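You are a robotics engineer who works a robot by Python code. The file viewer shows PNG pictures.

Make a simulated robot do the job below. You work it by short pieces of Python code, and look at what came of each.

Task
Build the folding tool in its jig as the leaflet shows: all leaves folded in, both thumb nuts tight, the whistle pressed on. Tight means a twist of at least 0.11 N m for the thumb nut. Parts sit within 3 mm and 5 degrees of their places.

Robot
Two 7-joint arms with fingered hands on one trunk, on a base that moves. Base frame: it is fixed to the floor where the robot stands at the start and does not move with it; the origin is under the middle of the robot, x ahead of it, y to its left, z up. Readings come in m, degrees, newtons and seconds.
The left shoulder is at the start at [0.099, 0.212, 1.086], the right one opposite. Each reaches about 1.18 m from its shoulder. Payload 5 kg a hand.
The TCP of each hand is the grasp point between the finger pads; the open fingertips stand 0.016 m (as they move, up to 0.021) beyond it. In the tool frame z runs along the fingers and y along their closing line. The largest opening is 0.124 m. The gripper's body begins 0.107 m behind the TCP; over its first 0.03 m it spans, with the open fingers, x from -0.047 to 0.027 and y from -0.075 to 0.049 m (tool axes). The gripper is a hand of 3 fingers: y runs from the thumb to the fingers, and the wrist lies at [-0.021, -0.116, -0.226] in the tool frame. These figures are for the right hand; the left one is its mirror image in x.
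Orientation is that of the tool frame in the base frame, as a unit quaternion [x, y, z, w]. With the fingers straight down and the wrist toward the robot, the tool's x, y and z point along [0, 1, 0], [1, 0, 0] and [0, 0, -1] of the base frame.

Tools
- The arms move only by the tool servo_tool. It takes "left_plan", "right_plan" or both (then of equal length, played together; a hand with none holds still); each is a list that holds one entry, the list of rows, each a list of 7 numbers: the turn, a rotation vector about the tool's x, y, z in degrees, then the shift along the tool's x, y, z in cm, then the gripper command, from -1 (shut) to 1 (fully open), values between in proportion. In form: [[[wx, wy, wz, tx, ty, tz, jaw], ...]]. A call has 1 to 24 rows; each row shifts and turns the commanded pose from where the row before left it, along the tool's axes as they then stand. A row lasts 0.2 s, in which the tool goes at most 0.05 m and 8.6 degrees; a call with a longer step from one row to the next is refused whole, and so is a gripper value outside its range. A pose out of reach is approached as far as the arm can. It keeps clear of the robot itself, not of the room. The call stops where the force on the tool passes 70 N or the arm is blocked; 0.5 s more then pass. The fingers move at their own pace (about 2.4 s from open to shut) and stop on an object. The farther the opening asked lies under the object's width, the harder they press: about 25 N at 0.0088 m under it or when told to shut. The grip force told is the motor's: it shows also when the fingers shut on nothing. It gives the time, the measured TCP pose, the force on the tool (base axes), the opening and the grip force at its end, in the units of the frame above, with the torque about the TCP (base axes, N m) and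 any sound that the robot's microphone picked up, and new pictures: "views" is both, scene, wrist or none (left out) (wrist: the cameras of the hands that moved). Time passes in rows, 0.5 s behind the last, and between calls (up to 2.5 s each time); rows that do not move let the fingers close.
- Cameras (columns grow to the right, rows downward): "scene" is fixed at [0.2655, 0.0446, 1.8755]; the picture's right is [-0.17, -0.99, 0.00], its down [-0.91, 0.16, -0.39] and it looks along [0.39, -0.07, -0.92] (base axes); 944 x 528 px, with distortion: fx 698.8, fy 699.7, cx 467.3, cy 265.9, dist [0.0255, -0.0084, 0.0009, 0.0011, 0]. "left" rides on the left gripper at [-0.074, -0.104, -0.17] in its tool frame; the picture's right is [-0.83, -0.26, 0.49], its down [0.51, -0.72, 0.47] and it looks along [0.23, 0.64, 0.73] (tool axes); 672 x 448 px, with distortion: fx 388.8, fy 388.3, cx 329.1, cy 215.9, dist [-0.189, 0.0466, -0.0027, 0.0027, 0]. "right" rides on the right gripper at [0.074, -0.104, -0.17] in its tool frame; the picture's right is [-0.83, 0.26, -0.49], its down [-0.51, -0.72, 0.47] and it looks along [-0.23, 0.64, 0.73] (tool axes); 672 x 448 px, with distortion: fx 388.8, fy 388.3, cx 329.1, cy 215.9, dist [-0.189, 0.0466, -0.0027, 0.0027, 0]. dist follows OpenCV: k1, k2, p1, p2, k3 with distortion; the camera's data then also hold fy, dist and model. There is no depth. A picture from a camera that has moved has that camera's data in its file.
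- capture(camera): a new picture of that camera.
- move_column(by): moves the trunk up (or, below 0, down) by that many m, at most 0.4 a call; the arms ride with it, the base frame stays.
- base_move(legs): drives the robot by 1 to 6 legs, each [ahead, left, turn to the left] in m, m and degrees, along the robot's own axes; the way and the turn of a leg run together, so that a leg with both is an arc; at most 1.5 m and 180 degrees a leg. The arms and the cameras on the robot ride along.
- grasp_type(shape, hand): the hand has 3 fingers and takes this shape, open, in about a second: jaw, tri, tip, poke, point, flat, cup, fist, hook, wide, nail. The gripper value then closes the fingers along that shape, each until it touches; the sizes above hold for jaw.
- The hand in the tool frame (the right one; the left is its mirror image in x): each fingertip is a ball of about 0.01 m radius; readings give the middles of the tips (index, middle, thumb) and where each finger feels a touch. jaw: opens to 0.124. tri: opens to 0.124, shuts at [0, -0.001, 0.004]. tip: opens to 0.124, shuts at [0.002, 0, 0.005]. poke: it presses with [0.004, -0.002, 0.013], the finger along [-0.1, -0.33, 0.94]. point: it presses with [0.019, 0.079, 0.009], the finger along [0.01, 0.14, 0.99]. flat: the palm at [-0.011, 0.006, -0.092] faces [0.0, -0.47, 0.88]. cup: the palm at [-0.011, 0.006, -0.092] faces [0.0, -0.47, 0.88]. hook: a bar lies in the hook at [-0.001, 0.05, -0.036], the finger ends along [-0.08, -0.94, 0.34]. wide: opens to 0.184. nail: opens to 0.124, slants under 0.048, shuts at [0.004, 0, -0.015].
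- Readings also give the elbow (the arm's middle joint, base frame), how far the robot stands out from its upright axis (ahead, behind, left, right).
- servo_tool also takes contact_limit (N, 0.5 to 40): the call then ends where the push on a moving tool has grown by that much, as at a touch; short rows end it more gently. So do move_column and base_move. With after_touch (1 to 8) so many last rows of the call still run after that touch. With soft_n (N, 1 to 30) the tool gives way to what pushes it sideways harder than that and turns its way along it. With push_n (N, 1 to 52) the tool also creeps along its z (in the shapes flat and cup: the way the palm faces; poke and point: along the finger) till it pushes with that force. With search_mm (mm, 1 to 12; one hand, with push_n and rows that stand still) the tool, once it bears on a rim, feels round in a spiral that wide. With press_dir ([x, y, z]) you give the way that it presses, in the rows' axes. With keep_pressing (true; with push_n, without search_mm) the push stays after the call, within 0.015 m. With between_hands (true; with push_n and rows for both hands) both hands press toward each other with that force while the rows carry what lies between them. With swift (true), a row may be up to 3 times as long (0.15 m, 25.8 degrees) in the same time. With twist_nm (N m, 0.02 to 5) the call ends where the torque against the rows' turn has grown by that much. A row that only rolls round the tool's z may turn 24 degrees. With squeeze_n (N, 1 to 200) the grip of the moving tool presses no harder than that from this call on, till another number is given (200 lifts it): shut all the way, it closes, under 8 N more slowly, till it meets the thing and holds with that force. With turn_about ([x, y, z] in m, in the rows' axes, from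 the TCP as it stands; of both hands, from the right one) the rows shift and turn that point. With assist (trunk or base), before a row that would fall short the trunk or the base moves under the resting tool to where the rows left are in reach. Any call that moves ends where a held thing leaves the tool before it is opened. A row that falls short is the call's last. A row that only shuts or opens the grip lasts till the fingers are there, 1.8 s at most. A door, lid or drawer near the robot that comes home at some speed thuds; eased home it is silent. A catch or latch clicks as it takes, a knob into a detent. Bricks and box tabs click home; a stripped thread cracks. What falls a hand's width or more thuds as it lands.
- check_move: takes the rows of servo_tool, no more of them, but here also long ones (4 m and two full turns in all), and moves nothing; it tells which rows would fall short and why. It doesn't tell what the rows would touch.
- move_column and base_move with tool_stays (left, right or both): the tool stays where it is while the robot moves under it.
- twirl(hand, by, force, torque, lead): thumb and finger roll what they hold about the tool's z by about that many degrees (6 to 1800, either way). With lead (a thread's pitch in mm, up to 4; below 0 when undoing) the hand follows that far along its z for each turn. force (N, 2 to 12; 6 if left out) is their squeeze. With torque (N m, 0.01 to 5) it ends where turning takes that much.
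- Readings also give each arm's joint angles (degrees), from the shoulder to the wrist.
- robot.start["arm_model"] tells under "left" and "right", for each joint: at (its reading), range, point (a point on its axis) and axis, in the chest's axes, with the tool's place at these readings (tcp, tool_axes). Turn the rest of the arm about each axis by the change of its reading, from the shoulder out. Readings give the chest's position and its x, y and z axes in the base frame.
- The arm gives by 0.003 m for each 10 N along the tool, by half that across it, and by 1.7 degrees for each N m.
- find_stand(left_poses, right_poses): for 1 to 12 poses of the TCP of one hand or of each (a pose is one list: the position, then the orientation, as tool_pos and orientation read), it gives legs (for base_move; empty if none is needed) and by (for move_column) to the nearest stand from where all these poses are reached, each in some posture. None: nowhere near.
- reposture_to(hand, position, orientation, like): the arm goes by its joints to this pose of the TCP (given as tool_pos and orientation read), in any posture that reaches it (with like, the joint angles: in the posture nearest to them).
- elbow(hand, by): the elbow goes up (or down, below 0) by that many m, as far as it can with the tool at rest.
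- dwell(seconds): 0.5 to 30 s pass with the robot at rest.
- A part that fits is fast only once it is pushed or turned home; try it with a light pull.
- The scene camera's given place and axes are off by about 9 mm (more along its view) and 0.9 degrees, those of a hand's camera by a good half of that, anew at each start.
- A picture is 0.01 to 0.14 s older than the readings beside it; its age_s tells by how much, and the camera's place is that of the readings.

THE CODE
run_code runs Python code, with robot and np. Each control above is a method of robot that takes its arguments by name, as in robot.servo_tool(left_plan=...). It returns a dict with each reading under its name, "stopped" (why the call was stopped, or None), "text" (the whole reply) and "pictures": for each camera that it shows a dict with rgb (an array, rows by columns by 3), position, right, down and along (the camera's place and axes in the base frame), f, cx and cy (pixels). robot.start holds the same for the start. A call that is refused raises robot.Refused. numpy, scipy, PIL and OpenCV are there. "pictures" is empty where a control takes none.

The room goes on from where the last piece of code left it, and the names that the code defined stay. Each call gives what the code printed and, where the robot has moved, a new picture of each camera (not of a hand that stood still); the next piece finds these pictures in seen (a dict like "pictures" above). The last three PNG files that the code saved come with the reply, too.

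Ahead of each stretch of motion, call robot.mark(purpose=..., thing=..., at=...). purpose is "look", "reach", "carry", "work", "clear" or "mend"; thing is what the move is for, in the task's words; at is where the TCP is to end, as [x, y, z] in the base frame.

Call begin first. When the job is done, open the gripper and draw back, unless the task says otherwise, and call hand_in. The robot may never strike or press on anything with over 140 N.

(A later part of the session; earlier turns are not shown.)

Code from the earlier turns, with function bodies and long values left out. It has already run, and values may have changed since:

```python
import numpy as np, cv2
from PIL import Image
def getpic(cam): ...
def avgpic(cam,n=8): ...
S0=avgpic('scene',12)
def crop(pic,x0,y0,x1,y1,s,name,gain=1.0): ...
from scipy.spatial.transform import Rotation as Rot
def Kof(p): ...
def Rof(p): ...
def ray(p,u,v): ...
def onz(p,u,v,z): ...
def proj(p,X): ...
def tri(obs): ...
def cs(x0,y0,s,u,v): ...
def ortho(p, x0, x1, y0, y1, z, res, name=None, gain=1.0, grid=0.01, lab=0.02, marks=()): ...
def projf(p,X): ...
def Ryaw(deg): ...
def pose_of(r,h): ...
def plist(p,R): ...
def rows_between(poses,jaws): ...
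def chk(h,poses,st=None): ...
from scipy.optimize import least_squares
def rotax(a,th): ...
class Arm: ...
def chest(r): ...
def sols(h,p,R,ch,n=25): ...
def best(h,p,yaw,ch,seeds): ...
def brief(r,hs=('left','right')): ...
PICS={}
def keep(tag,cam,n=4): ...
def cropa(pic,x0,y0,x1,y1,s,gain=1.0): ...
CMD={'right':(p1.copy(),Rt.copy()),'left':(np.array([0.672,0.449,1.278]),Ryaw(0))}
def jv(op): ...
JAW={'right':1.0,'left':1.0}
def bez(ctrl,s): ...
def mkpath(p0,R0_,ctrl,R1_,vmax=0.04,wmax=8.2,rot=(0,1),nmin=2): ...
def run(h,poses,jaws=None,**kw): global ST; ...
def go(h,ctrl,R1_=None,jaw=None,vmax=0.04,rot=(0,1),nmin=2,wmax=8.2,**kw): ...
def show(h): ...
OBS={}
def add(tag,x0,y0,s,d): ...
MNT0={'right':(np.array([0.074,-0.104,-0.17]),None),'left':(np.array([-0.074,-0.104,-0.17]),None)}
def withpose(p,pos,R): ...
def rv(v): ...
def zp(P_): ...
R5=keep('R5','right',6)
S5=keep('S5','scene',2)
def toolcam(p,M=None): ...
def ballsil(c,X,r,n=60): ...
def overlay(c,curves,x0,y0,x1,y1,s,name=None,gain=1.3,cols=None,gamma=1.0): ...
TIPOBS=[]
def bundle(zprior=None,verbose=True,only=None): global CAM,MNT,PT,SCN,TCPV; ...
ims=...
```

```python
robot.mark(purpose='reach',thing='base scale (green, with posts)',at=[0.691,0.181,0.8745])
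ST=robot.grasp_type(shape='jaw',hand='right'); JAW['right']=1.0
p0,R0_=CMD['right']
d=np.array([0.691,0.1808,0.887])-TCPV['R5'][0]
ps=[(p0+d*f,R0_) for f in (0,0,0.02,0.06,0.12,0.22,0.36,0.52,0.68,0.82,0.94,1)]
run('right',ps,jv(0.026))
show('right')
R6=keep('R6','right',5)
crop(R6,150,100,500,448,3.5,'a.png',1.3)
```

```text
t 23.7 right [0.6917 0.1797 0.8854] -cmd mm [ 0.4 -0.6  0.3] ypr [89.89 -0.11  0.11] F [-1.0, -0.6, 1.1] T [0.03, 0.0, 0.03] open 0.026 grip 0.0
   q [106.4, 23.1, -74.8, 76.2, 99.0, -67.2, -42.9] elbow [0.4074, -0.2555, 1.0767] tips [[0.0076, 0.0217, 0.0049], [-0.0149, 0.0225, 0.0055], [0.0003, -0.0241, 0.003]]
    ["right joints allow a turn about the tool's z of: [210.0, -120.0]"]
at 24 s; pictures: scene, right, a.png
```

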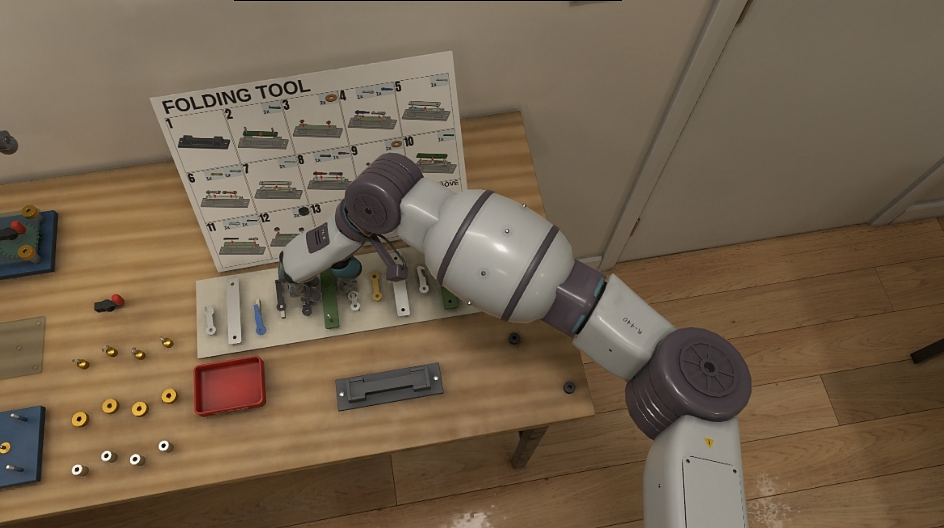

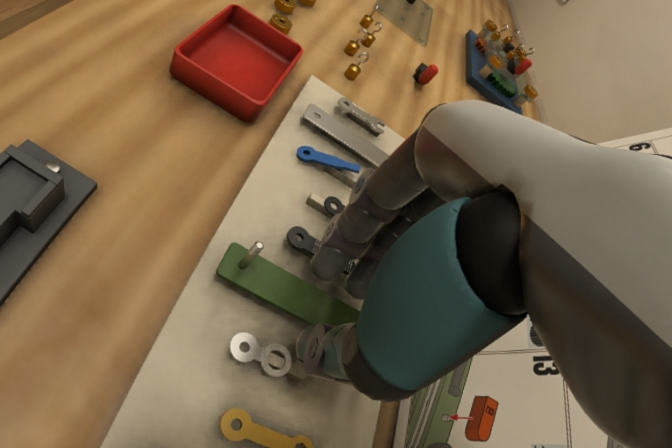

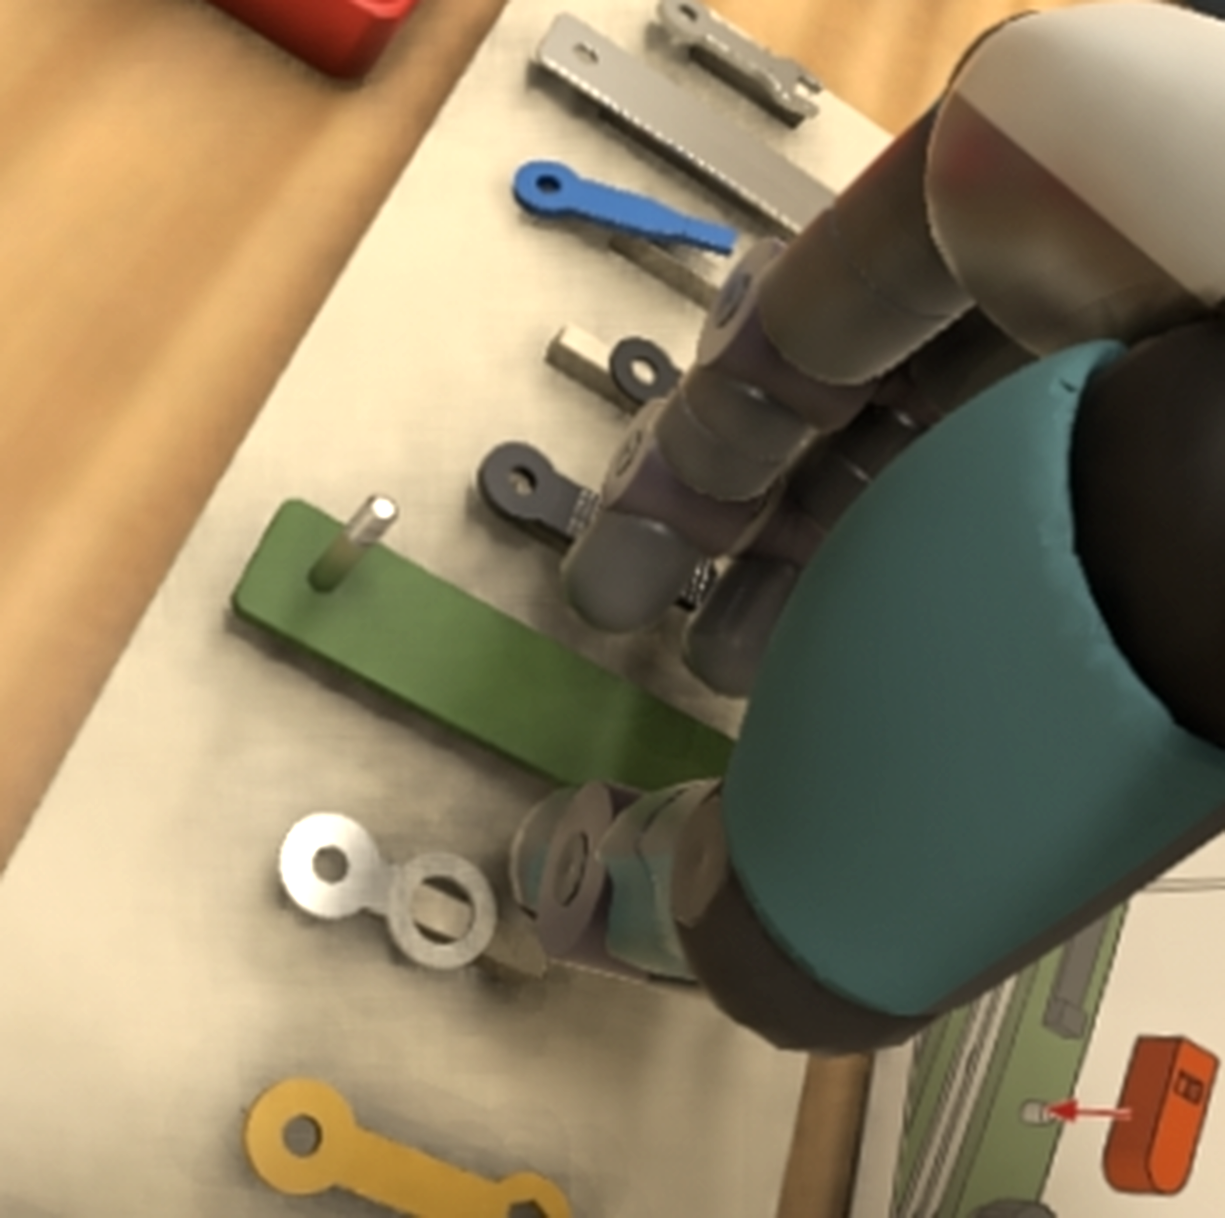

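```python
def pnp(tag,obs=None,extra=None,sp=0.0008,sr=0.0015):
    p=PICS[tag];m=MNT[p['cam']]
    if obs is None: obs={k:OBS[(t,k)] for t,k in OBS if t==tag and k in PT}
    X=np.array([PT[k] for k in obs]);U=np.array(list(obs.values()))
    def mk(x):
        tp=p['tp']+x[:3];tR=rv(x[3:])@p['tR'];return withpose(p,tp+tR@m[0],tR@m[1]),tp,tR
    def res(x):
        r=[x[:3]/sp,x[3:]/sr]
        if len(X): r.append(((projf(mk(x)[0],X)-U)/0.3).ravel())
        return np.concatenate(r)
    s=least_squares(res,np.zeros(6),x_scale=0.001,loss='soft_l1',f_scale=2)
    CAM[tag],tp,tR=mk(s.x);TCPV[tag]=(tp,tR)
    print(tag,'tcp',tp,'d',np.round(s.x*[1000,1000,1000,57.3,57.3,57.3],2),'res',np.round(projf(CAM[tag],X)-U,1).tolist() if len(X) else '')
    return tp,tR
add('R6',150,100,3.5,dict(wrench=(686,12),l1n=(586,51),blue=(548,183),clip=(644,372),file=(521,481),ring=(331,864),postn=(382,510),yeln=(302,1133)))
tp,tR=pnp('R6')
print(tp+R6['tips']@tR.T)
```

```text
R6 tcp [0.6913 0.1797 0.8858] d [-0.41  0.03  0.35 -0.05 -0.04 -0.06] res [[0.7, -0.2], [-0.2, 0.5], [0.2, 0.5], [-0.4, -0.2], [-0.1, -0.2], [0.1, 0.1], [-0.2, -0.6], [0.1, 0.2]]
[[0.6837 0.2015 0.8809]
 [0.7063 0.2022 0.8803]
 [0.6909 0.1556 0.8827]]
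at 24 s; pictures: none, as the robot has not moved
```

```python
def rel(h,d,n=None,jaw=None,R1_=None,**kw):
    p0,R0_=CMD[h]; d=np.array(d,float)
    fs=n if isinstance(n,(list,tuple)) else np.linspace(0,1,(n or 2)+1)[1:]
    rvv=Rot.from_matrix((R1_ if R1_ is not None else R0_)@R0_.T).as_rotvec()
    return run(h,[(p0,R0_)]+[(p0+d*f,rv(rvv*f)@R0_) for f in fs],jaw,**kw)
p0,R0_=CMD['right']
run('right',[(p0,R0_)]+[(p0+np.array(d),R0_) for d in ([0,0.0014,-0.002],[0,0.0014,-0.006],[0,0.0014,-0.0095],[0,0.0014,-0.0113])],contact_limit=3)
show('right')
if not ST['stopped']:
    rel('right',[0,0.0008,0],[0.5,1,1,1,1],jaw=-1,squeeze_n=12)
    show('right')
R7=keep('R7','right',4)
crop(R7,150,100,500,448,3.5,'a.png',1.3)
```

```text
t 24.9 right [0.6908 0.1815 0.8733] -cmd mm [-0.5 -0.2 -0.5] ypr [89.89 -0.11  0.11] F [-1.4, -0.2, 1.5] T [0.08, 0.0, -0.01] open 0.0258 grip 0.0
   q [105.5, 22.7, -74.9, 75.8, 98.5, -66.7, -43.4] elbow [0.4059, -0.2529, 1.0726] tips [[0.0076, 0.0217, 0.0049], [-0.015, 0.0212, 0.0034], [0.0003, -0.0241, 0.003]]
    ['right_touch: [-, [-0.0143, 0.0348, 0.0083], -]', "right joints allow a turn about the tool's z of: [210.0, -120.0]"]
t 26.6 right [0.6905 0.1818 0.875 ] -cmd mm [-0.8 -0.7  1.2] ypr [89.89 -0.11  0.11] F [0.4, -0.8, 4.3] T [-0.06, 0.04, -0.03] open 0.0148 grip 11.7
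   q [105.6, 22.8, -74.9, 75.9, 98.5, -66.8, -43.2] elbow [0.4071, -0.2544, 1.0723] tips [[0.0092, 0.0106, 0.0024], [-0.016, 0.0154, 0.0041], [-0.0007, -0.0136, 0.0013]]
    ['left_mean force: [0.0, 0.04, -0.22]', 'right_mean force: [-0.3, -0.86, 2.99]', 'right_touch: [[0.0078, 0.0033, 0.0072], [-0.0174, 0.0069, 0.006], [-0.0042, -0.012, 0.0121]]', "right joints allow a turn about the tool's z of: [210.0, -120.0]"]
at 27 s; pictures: scene, right, a.png
```

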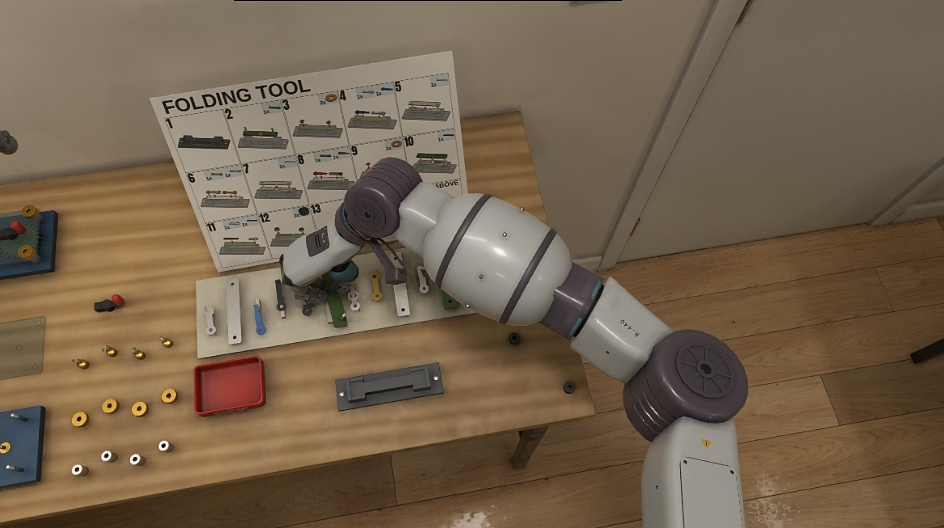

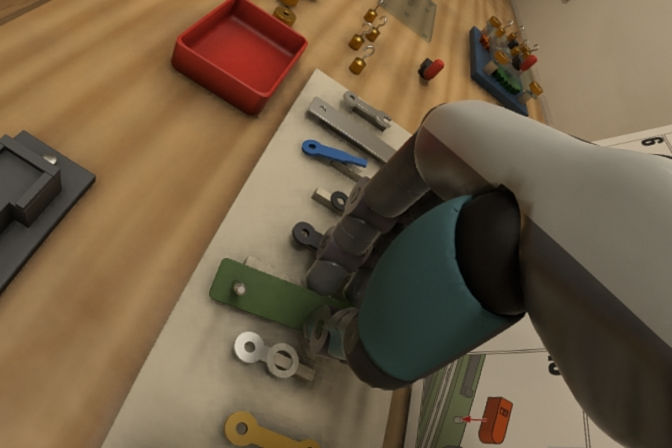

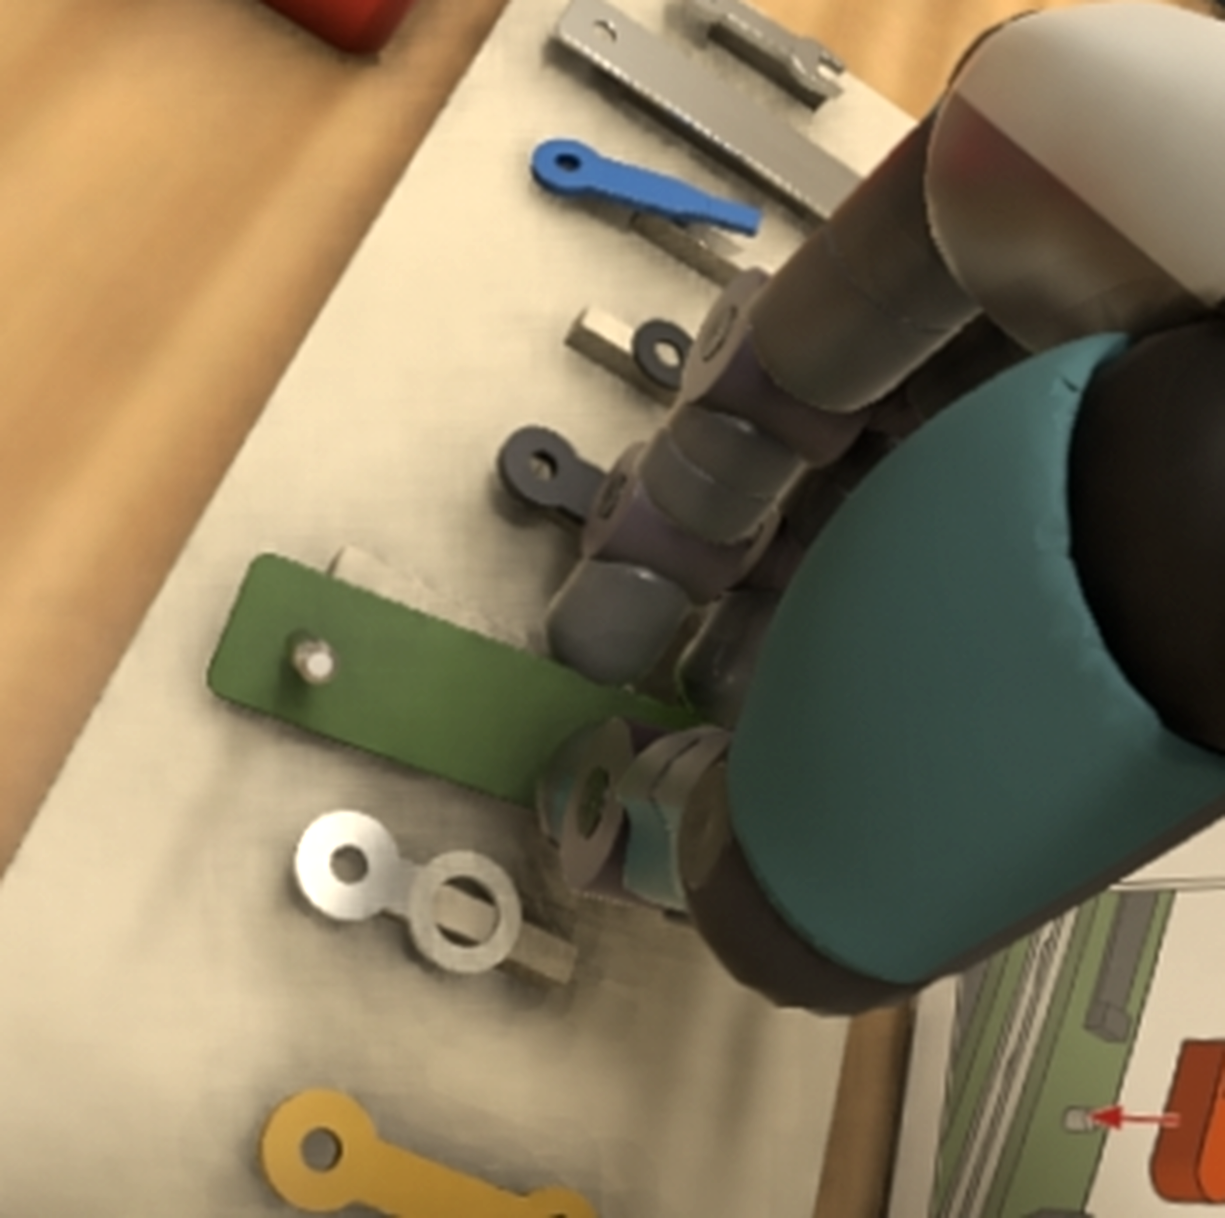

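```python
add('R7',150,100,3.5,dict(l1n=(605,27),blue=(567,162),clip=(666,353),ring=(348,863),yeln=(321,1149)))
tp,tR=pnp('R7')
print(tp+R7['tips']@tR.T)
print('file',onz(CAM['R7'],*cs(150,100,3.5,543,464),PT['file'][2]),PT['file'])
def edges_fit(c,curves_fn,x0,sig,search=3.0,iters=6,pol=None,chan=None,thr=4,verbose=True):
    """curves_fn(x)->list of (N,3) polylines; fits x so that they lie on picture edges"""
    x=np.array(x0,float);x00=x.copy();sig=np.array(sig,float)
    cs_=c if isinstance(c,list) else [c]
    ims=[cv2.GaussianBlur(q['rgb'].astype(np.float32),(0,0),0.5) for q in cs_]
    def geo(x):
        cv=curves_fn(x); return cv if isinstance(c,list) else [cv]
    for it in range(iters):
        sr=max(1.5,search*(0.7**it));T=[]
        for q,im,cv in zip(cs_,ims,geo(x)):
            for X in cv:
                uv=projf(q,X);t=np.gradient(uv,axis=0);t/=np.linalg.norm(t,axis=1)[:,None]+1e-12;n=np.stack([-t[:,1],t[:,0]],1)
                s=np.arange(-sr-0.5,sr+0.51,0.125)
                P_=(uv[:,None,:]+s[None,:,None]*n[:,None,:]).astype(np.float32)
                pr=cv2.remap(im,P_[...,0],P_[...,1],cv2.INTER_CUBIC)
                g=np.linalg.norm(pr[:,8:]-pr[:,:-8],axis=2);ss=s[4:-4]
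                k=g.argmax(1);gm=g.max(1);ok=(gm>thr)&(k>0)&(k<len(ss)-1)
                wt=np.clip(g-0.75*gm[:,None],0,None)*(np.abs(ss[None,:]-ss[k][:,None])<1.0)
                off=(wt*ss).sum(1)/(wt.sum(1)+1e-9)
                T.append((uv+off[:,None]*n,n,ok*np.minimum(1,gm/25.)))
        def res(x):
            r=[];i=0
            for q,cv in zip(cs_,geo(x)):
                for X in cv:
                    tt,n,w=T[i];i+=1
                    r.append(((projf(q,X)-tt)*n).sum(1)*w/0.4)
            return np.concatenate(r+[(x-x00)/sig])
        s=least_squares(res,x,loss='cauchy',x_scale=sig);x=s.x
    if verbose: r=s.fun[:-len(x)]*0.4; print('edge rms px %.2f med %.2f n %d'%(np.sqrt(np.mean(r**2)),np.median(np.abs(r)),len(r)))
    return x
def seg(a,b,n=20): return np.linspace(np.array(a,float),np.array(b,float),n)
def arc(c,r,a0=0,a1=360,n=36):
    th=np.radians(np.linspace(a0,a1,n,endpoint=(a1-a0)<360));return np.array(c,float)+r*np.stack([np.cos(th),np.sin(th),0*th],1)
def xf(X,p,R): return np.atleast_2d(X)@R.T+p
c=CAM['R7']
def scl(x):
    R=rv(x[3:6]);p=x[:3];return p,R
mod=np.array([[-0.0555+0.0007,0.0107-0.0007,0],[-0.0555+0.0007,-0.0107+0.0007,0],[-0.045,0,0.0256],[-0.045,0,0]])
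U=np.array([cs(150,100,3.5,260,555),cs(150,100,3.5,210,688),cs(150,100,3.5,318,664),cs(150,100,3.5,308,650)])
def res(x):
    p,R=scl(x);r=[(projf(c,xf(mod,p,R))-U).ravel()]
    for yy,(u,v) in ((0.0107,(545,654)),(-0.0107,(530,808)),(0.0107,(680,702))):
        l=projf(c,xf(seg([-0.04,yy,0],[0.04,yy,0],200),p,R));r.append([np.linalg.norm(l-cs(150,100,3.5,u,v),axis=1).min()])
    r.append([(p[0]-0.6855)/0.003,x[4]/0.03])
    return np.concatenate(r)
s=least_squares(res,[0.6855,0.18,0.865,0.4,0,0.1],x_scale=0.01);print(s.x[:3],np.degrees(s.x[3:]),np.round(s.fun,1))
p,R=scl(s.x);print(xf([[0,0.0107,0],[0,-0.0107,0],[0,0.0107,-0.004],[0,-0.0107,-0.004]],p,R))
ortho(c,0.62,0.72,0.13,0.24,0.864,0.00012,'a.png',1.3,0.005,0.01);
S7=keep('S7','scene',2)
crop(S7,260,240,380,340,9,'b.png',1.4)
```

```text
R7 tcp [0.6914 0.1821 0.8752] d [ 0.91  0.28  0.23  0.02 -0.01 -0.05] res [[-0.2, 0.2], [0.3, -0.1], [0.1, -0.1], [0.2, 0.3], [-0.3, -0.2]]
[[0.6822 0.1927 0.8729]
 [0.7074 0.1974 0.8711]
 [0.6921 0.1685 0.8739]]
file [0.6645 0.2185 0.8675] [0.6644 0.2186 0.8675]
[0.6854 0.1715 0.8754] [27.9003 -2.3221  7.9973] [ 0.7 -0.2 -0.   0.7  0.6  0.3 -1.5 -0.9  0.2  0.5  0.3 -0.  -1.4]
[[0.6839 0.1808 0.8803]
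 [0.6869 0.1621 0.8704]
 [0.6839 0.1827 0.8768]
 [0.687  0.164  0.8669]]
at 27 s; pictures: a.png, b.png
```

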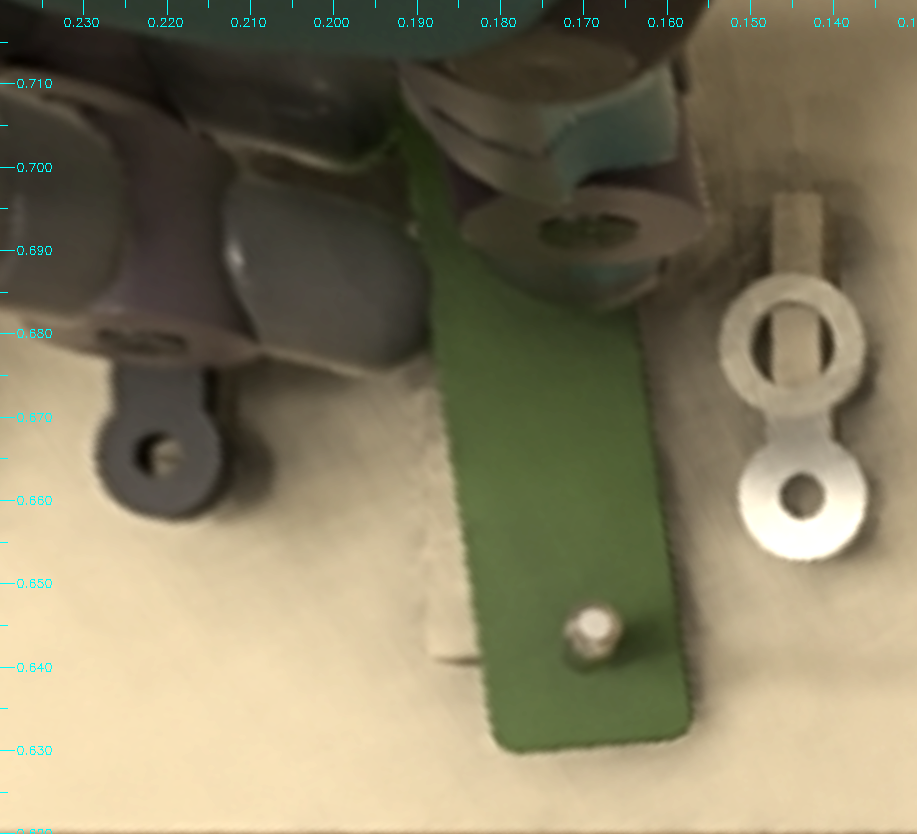

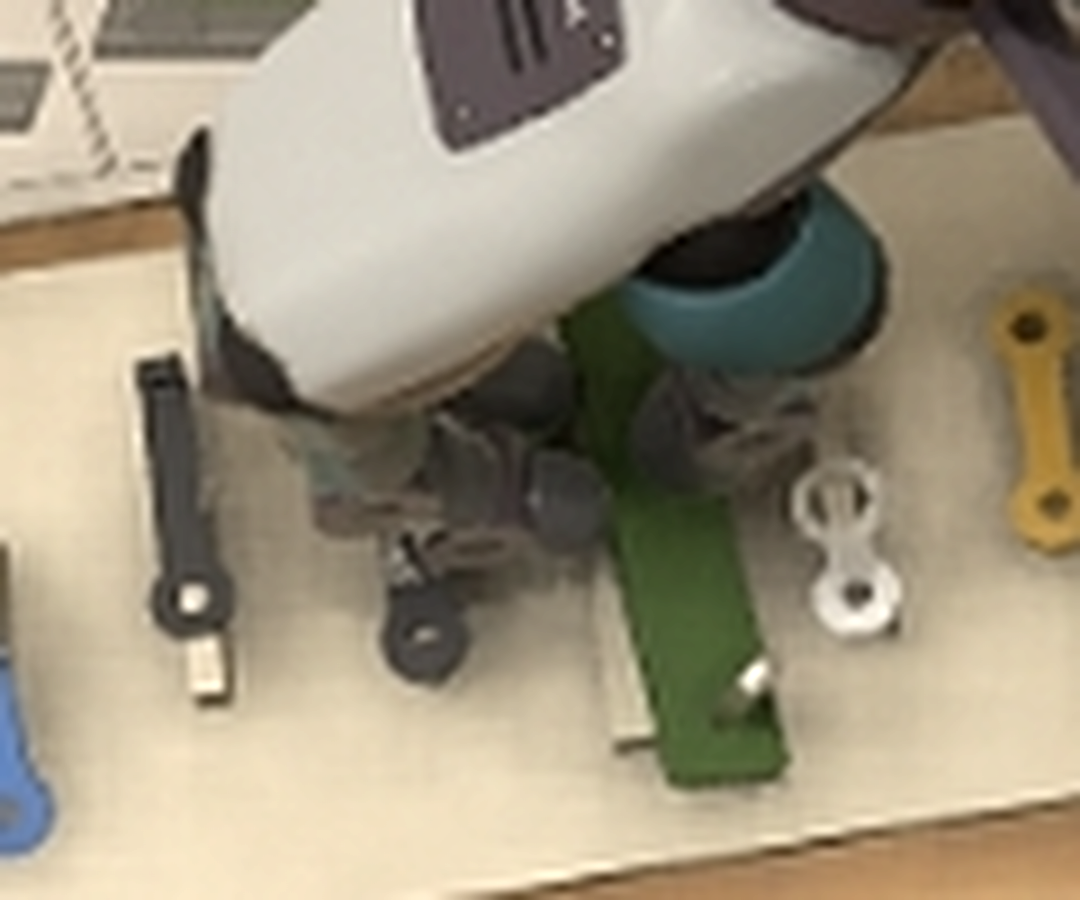

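```python
robot.mark(purpose='mend',thing='base scale (green, with posts)',at=[0.691,0.181,0.90])
p0,R0_=CMD['right']
run('right',[(p0,R0_)]+[(p0+np.array([0,-0.001*min(1,z/0.004),z]),R0_) for z in (0,0.0005,0.002,0.005,0.010,0.017,0.023,0.026)],jv(0.024))
show('right')
R8=keep('R8','right',4)
crop(R8,150,100,500,448,3.5,'a.png',1.3)
S8=keep('S8','scene',2)
crop(S8,260,240,380,340,9,'b.png',1.4)
```

```text
t 30.5 right [0.6915 0.1824 0.8997] -cmd mm [ 0.2  0.9 -0.1] ypr [89.89 -0.11  0.11] F [-0.1, 0.0, -0.6] T [0.02, 0.03, -0.02] open 0.0254 grip 0.1
   q [106.8, 22.8, -73.8, 76.4, 98.8, -68.4, -42.2] elbow [0.4075, -0.2538, 1.0842] tips [[0.0081, 0.0219, 0.005], [-0.0164, 0.0215, 0.006], [0.0001, -0.0227, 0.0042]]
    ["right joints allow a turn about the tool's z of: [210.0, -120.0]"]
at 31 s; pictures: scene, right, a.png, b.png
```

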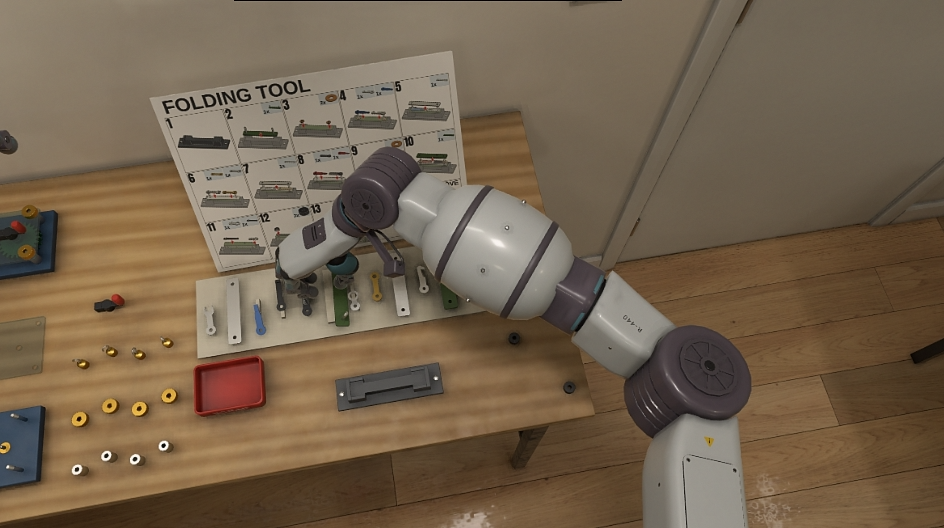

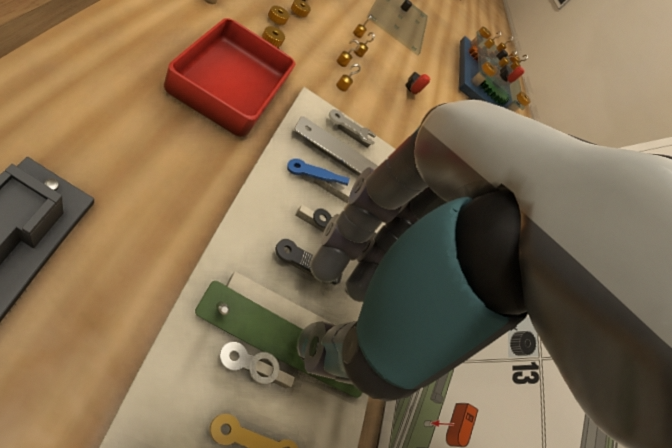

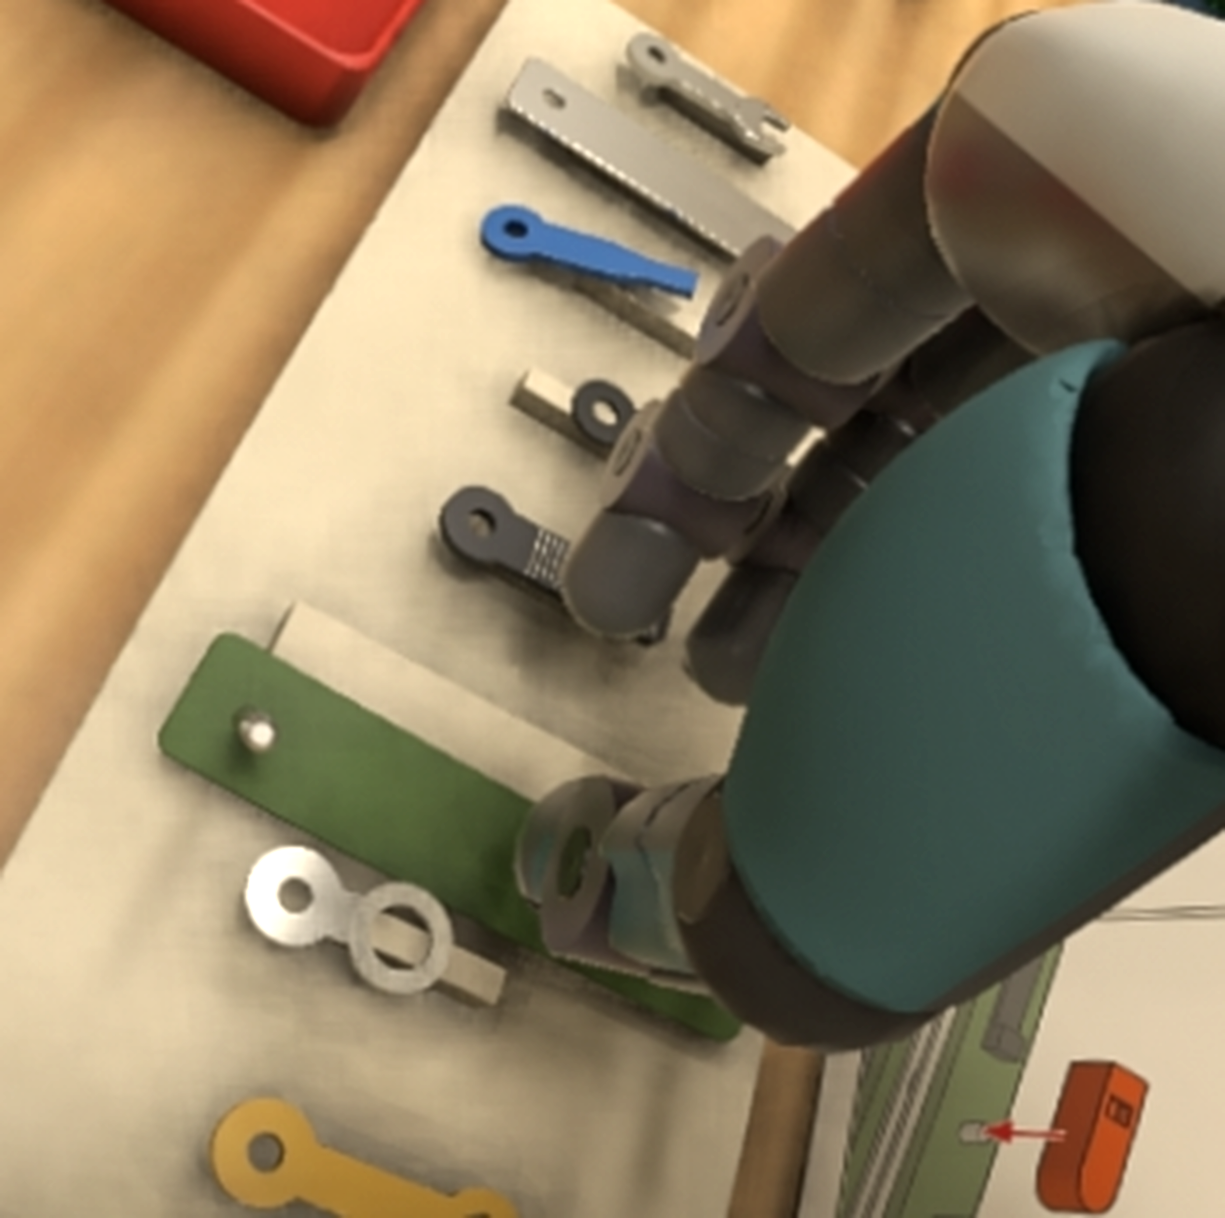

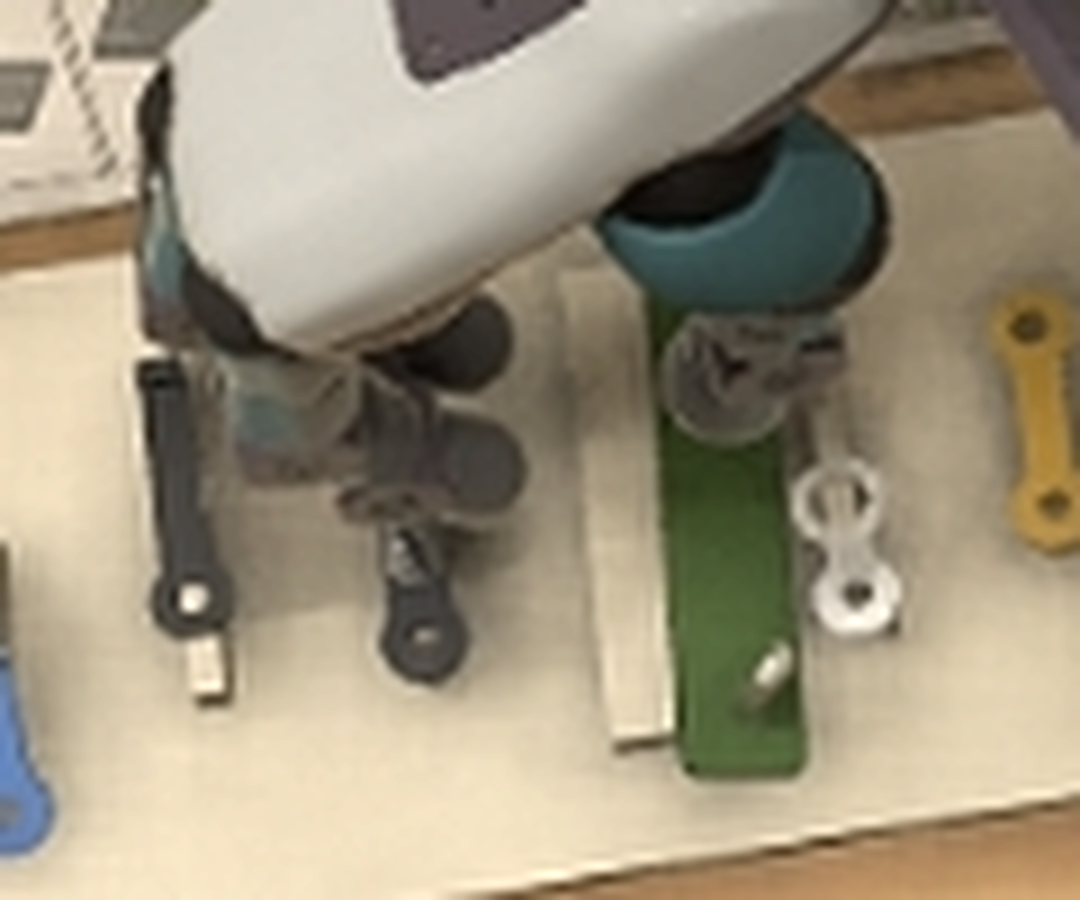

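```python
add('R8',150,100,3.5,dict(l1n=(553,97),blue=(515,229),clip=(603,411),ring=(294,895),yeln=(265,1152),file=(482,522),wrench=(653,51)))
tp,tR=pnp('R8')
CAM['S8']=withpose(S8,*SCN)
# size of the scale from the earlier, undisturbed pictures
def plate_curves(p,R,L,W,which,rc=0.002):
    d={'L':seg([-L/2+rc,W/2,0],[L/2-rc,W/2,0],40),'R':seg([-L/2+rc,-W/2,0],[L/2-rc,-W/2,0],40),'N':seg([-L/2,-W/2+rc,0],[-L/2,W/2-rc,0],12),'F':seg([L/2,-W/2+rc,0],[L/2,W/2-rc,0],12)}
    return [xf(d[k][a:b],p,R) for k,a,b in which]
def f(x):
    p=x[:3];R=rv([0,0,x[3]])
    return [plate_curves(p,R,x[4],x[5],[('L',0,40),('N',0,12),('F',8,12),('F',0,3)]),plate_curves(p,R,x[4],x[5],[('L',0,20),('R',0,20),('N',0,12)]),plate_curves(p,R,x[4],x[5],[('L',0,22),('R',0,22),('N',0,12)]),plate_curves(p,R,x[4],x[5],[('L',0,40),('R',0,40)])]
x=edges_fit([CAM['R3'],CAM['R5'],CAM['R4'],CAM['S0']],f,[0.6855,0.182,0.8687,0,0.111,0.0214],[0.002,0.002,0.002,0.02,0.002,0.002],search=2)
print(x)
crop(R8,180,270,280,345,12,'a.png',1.4)
Image.fromarray(np.hstack([overlay(CAM['R5'],f(x)[1],195,250,320,370,7),overlay(CAM['R3'],f(x)[0],130,125,255,245,7)])).save('b.png')
```

```text
R8 tcp [0.6918 0.1821 0.8995] d [ 0.27 -0.33 -0.25  0.02  0.01 -0.08] res [[-0.2, -0.2], [-0.1, -0.2], [0.1, 0.3], [0.1, 0.1], [-0.1, -0.1], [-0.2, -0.0], [0.7, 0.4]]
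edge rms px 0.27 med 0.13 n 247
[ 0.6856  0.1819  0.8686 -0.0037  0.1121  0.0219]
at 31 s; pictures: a.png, b.png
```

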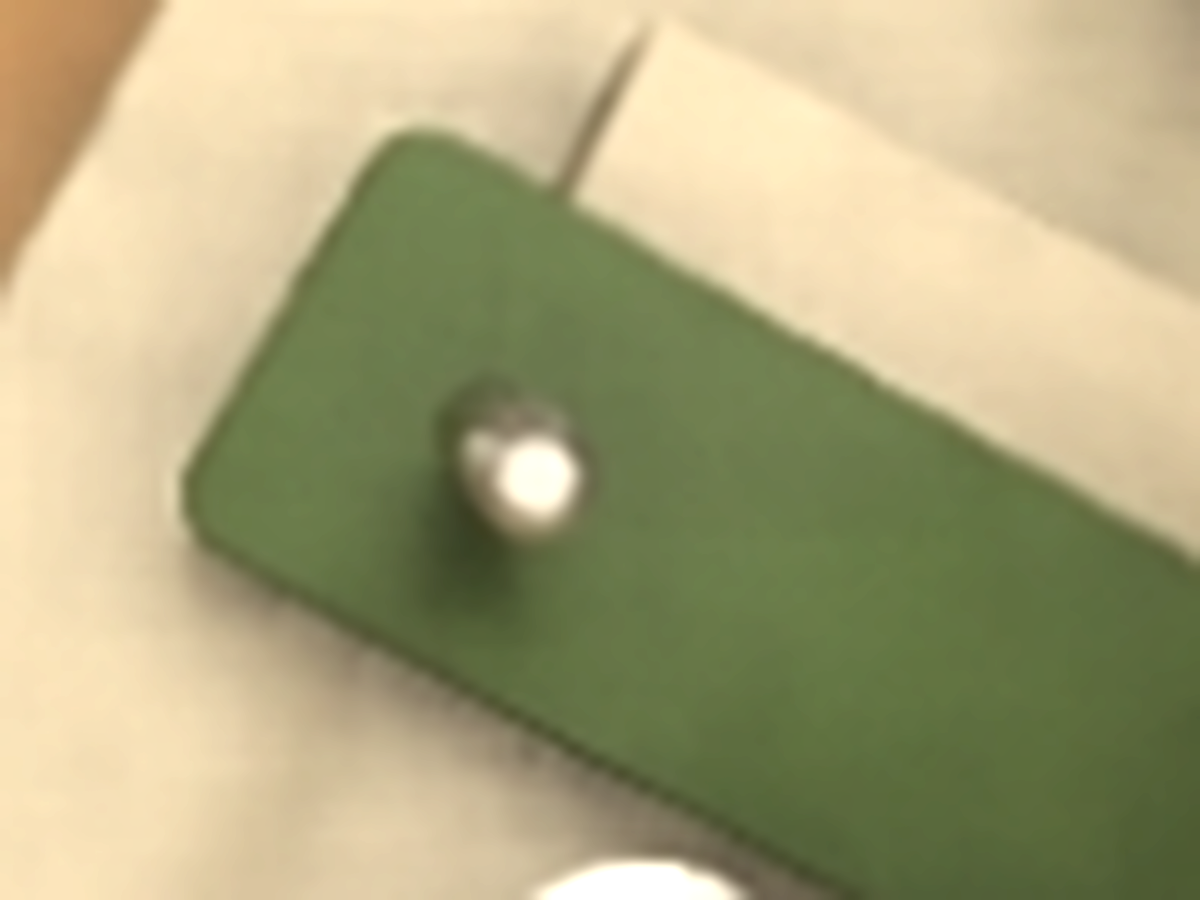

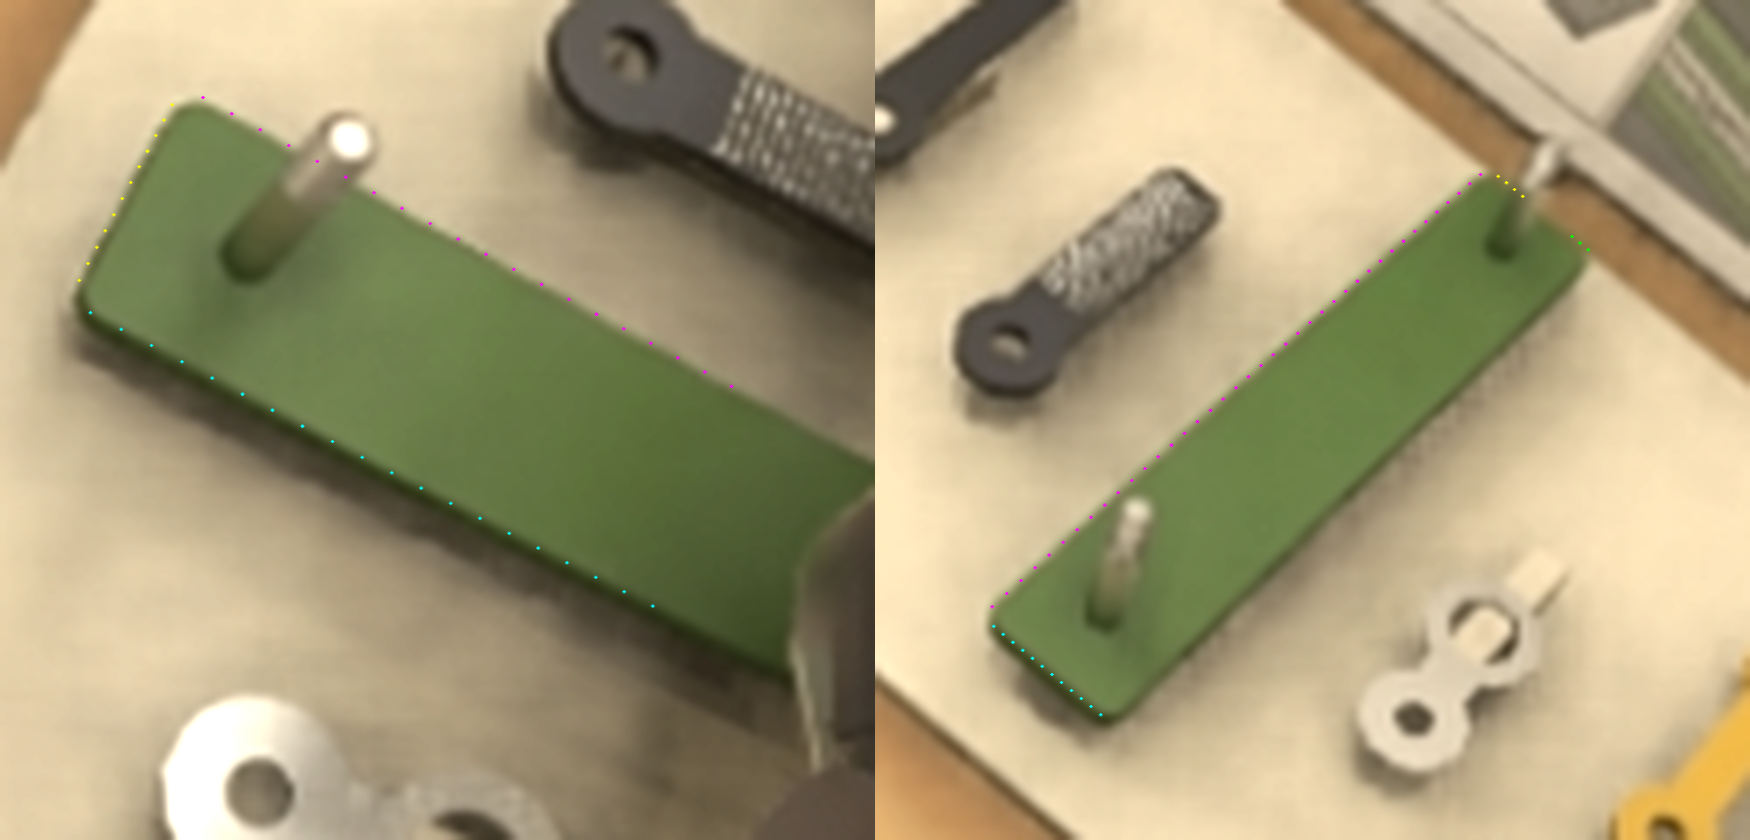

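```python
print('post top',tri([(CAM['R8'],*cs(180,270,12,538,476)),(CAM['S8'],*cs(260,240,9,780,662))]))
def f(x):
    p=x[:3];R=rv(x[3:6])
    return [plate_curves(p,R,0.112,0.022,[('L',0,17),('R',0,22),('R',33,40),('N',0,12)]),plate_curves(p,R,0.112,0.022,[('L',3,25),('R',0,8),('N',0,12)])]
x=edges_fit([CAM['R8'],CAM['S8']],f,[0.685,0.1655,0.865,0.38,0,-0.03],[0.003,0.003,0.002,0.1,0.02,0.05],search=3.5,iters=8)
print(x[:3],np.degrees(x[3:]));SP,SR=x[:3],rv(x[3:6])
pt=xf([[-0.045,0,0],[-0.045,0,0.0256],[0.045,0,0],[0.045,0,0.0256]],SP,SR);print(pt)
print(xf([[0,0.011,0],[0,-0.011,0],[0,0.011,-0.004],[0,-0.011,-0.004]],SP,SR))
Image.fromarray(np.hstack([overlay(CAM['R8'],f(x)[0]+[pt[:2]],185,265,375,405,5),overlay(CAM['S8'],f(x)[1]+[pt[:2]],300,265,370,335,10)])).save('b.png')
```

```text
post top (array([0.6424, 0.156 , 0.8854]), [0.0002883322952212534, 0.0002883322952209564])
edge rms px 0.36 med 0.17 n 100
[0.6858 0.165  0.8623] [19.5583  0.6374 -1.7213]
[[0.6408 0.1662 0.863 ]
 [0.641  0.1577 0.8871]
 [0.7308 0.1637 0.8616]
 [0.7309 0.1552 0.8857]]
[[0.6861 0.1753 0.866 ]
 [0.6854 0.1546 0.8586]
 [0.6861 0.1767 0.8622]
 [0.6854 0.156  0.8548]]
at 31 s; pictures: b.png
```

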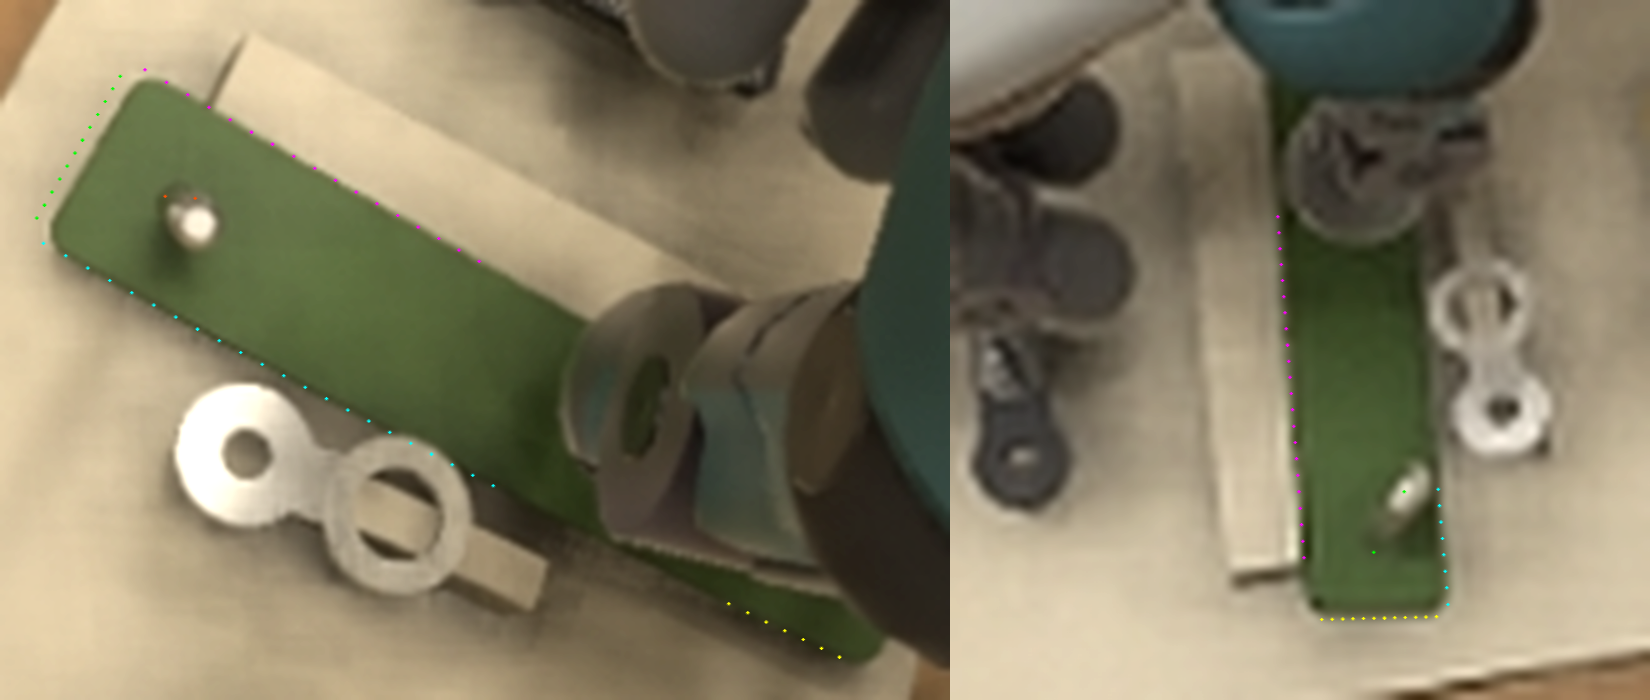

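```python
def edges_fit(c,curves_fn,x0,sig,search=3.0,iters=6,extra=None,thr=4,verbose=True):
    x=np.array(x0,float);x00=x.copy();sig=np.array(sig,float)
    cs_=c if isinstance(c,list) else [c]
    ims=[cv2.GaussianBlur(q['rgb'].astype(np.float32),(0,0),0.5) for q in cs_]
    def geo(x):
        cv=curves_fn(x); return cv if isinstance(c,list) else [cv]
    for it in range(iters):
        sr=max(1.5,search*(0.75**it));T=[]
        for q,im,cv in zip(cs_,ims,geo(x)):
            for X in cv:
                uv=projf(q,X);t=np.gradient(uv,axis=0);t/=np.linalg.norm(t,axis=1)[:,None]+1e-12;n=np.stack([-t[:,1],t[:,0]],1)
                s=np.arange(-sr-0.5,sr+0.51,0.125)
                P_=(uv[:,None,:]+s[None,:,None]*n[:,None,:]).astype(np.float32)
                pr=cv2.remap(im,P_[...,0],P_[...,1],cv2.INTER_CUBIC)
                g=np.linalg.norm(pr[:,8:]-pr[:,:-8],axis=2);ss=s[4:-4]
                k=g.argmax(1);gm=g.max(1);ok=(gm>thr)&(k>0)&(k<len(ss)-1)
                wt=np.clip(g-0.75*gm[:,None],0,None)*(np.abs(ss[None,:]-ss[k][:,None])<1.0)
                off=(wt*ss).sum(1)/(wt.sum(1)+1e-9)
                T.append((uv+off[:,None]*n,n,ok*np.minimum(1,gm/25.)))
        sc=0.4*max(1,sr/1.5)
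        def res(x):
            r=[];i=0
            for q,cv in zip(cs_,geo(x)):
                for X in cv:
                    tt,n,w=T[i];i+=1
                    e=((projf(q,X)-tt)*n).sum(1)*w/sc
                    r.append(np.sign(e)*np.sqrt(np.log1p(e*e)))
            if extra: r.append(np.ravel(extra(x)))
            return np.concatenate(r+[(x-x00)/sig])
        s=least_squares(res,x,x_scale=sig);x=s.x
    if verbose:
        n=sum(len(t[2]) for t in T);r=s.fun[:n]*sc;w=np.concatenate([t[2] for t in T]); print('edge rms px %.2f med %.2f n %d used %d'%(np.sqrt(np.mean(r**2)),np.median(np.abs(r[w>0])),n,(w>0).sum()))
    return x
ex=lambda x:[*((projf(CAM['R8'],xf([-0.045,0,0.0256],x[:3],rv(x[3:6])))[0]-cs(180,270,12,538,476))/0.1),(xf([0,-0.011,-0.004],x[:3],rv(x[3:6]))[0,2]-0.8564)/0.0005]
x=edges_fit([CAM['R8'],CAM['S8']],f,[0.6875,0.165,0.8635,0.42,0,-0.03],[0.003,0.003,0.002,0.1,0.005,0.05],search=2.5,iters=8,extra=ex)
print(x[:3],np.degrees(x[3:]));SP,SR=x[:3],rv(x[3:6])
pt=xf([[-0.045,0,0],[-0.045,0,0.0256]],SP,SR);print(pt)
Rg=SR@Ryaw(0)
gp=xf([-0.045,0,0.0175],SP,SR)[0]   # where the ball centres are to meet the post
tcp_g=gp-Rg@np.array([0.002,0,0.0045]); hov=tcp_g-Rg[:,2]*0.024
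print(tcp_g,hov)
robot.mark(purpose='mend',thing='base scale (green, with posts)',at=[float(v) for v in tcp_g])
ST=robot.grasp_type(shape='tip',hand='right'); JAW['right']=1.0
go('right',[[0.685,0.175,0.945],hov+[0,-0.008,0.025],hov],Rg,jv(0.016),rot=(0.05,0.9))
show('right')
R9=keep('R9','right',4)
crop(R9,150,100,500,448,3.5,'a.png',1.3)
```

```text
edge rms px 0.33 med 0.28 n 100 used 96
[0.6874 0.1647 0.8634] [23.4016  0.2492 -1.1831]
[[0.6424 0.1656 0.8638]
 [0.6424 0.1554 0.8873]]
[0.6423 0.155  0.8832] [0.6423 0.1455 0.9052]
t 35.2 right [0.6426 0.1466 0.9053] -cmd mm [0.3 1.1 0.1] ypr [-0.82  0.42 23.41] F [-0.8, 0.0, -0.6] T [0.01, 0.02, 0.0] open 0.0168 grip 0.0
   q [100.3, 37.1, -74.2, 110.6, 45.7, -67.6, 82.9] elbow [0.3458, -0.3592, 1.0487] tips [[0.0031, 0.0181, 0.005], [-0.0124, -0.0042, -0.0566], [0.0003, -0.0187, 0.0036]]
    ["right joints allow a turn about the tool's z of: [110.0, -230.0]"]
at 35 s; pictures: scene, right, a.png
```

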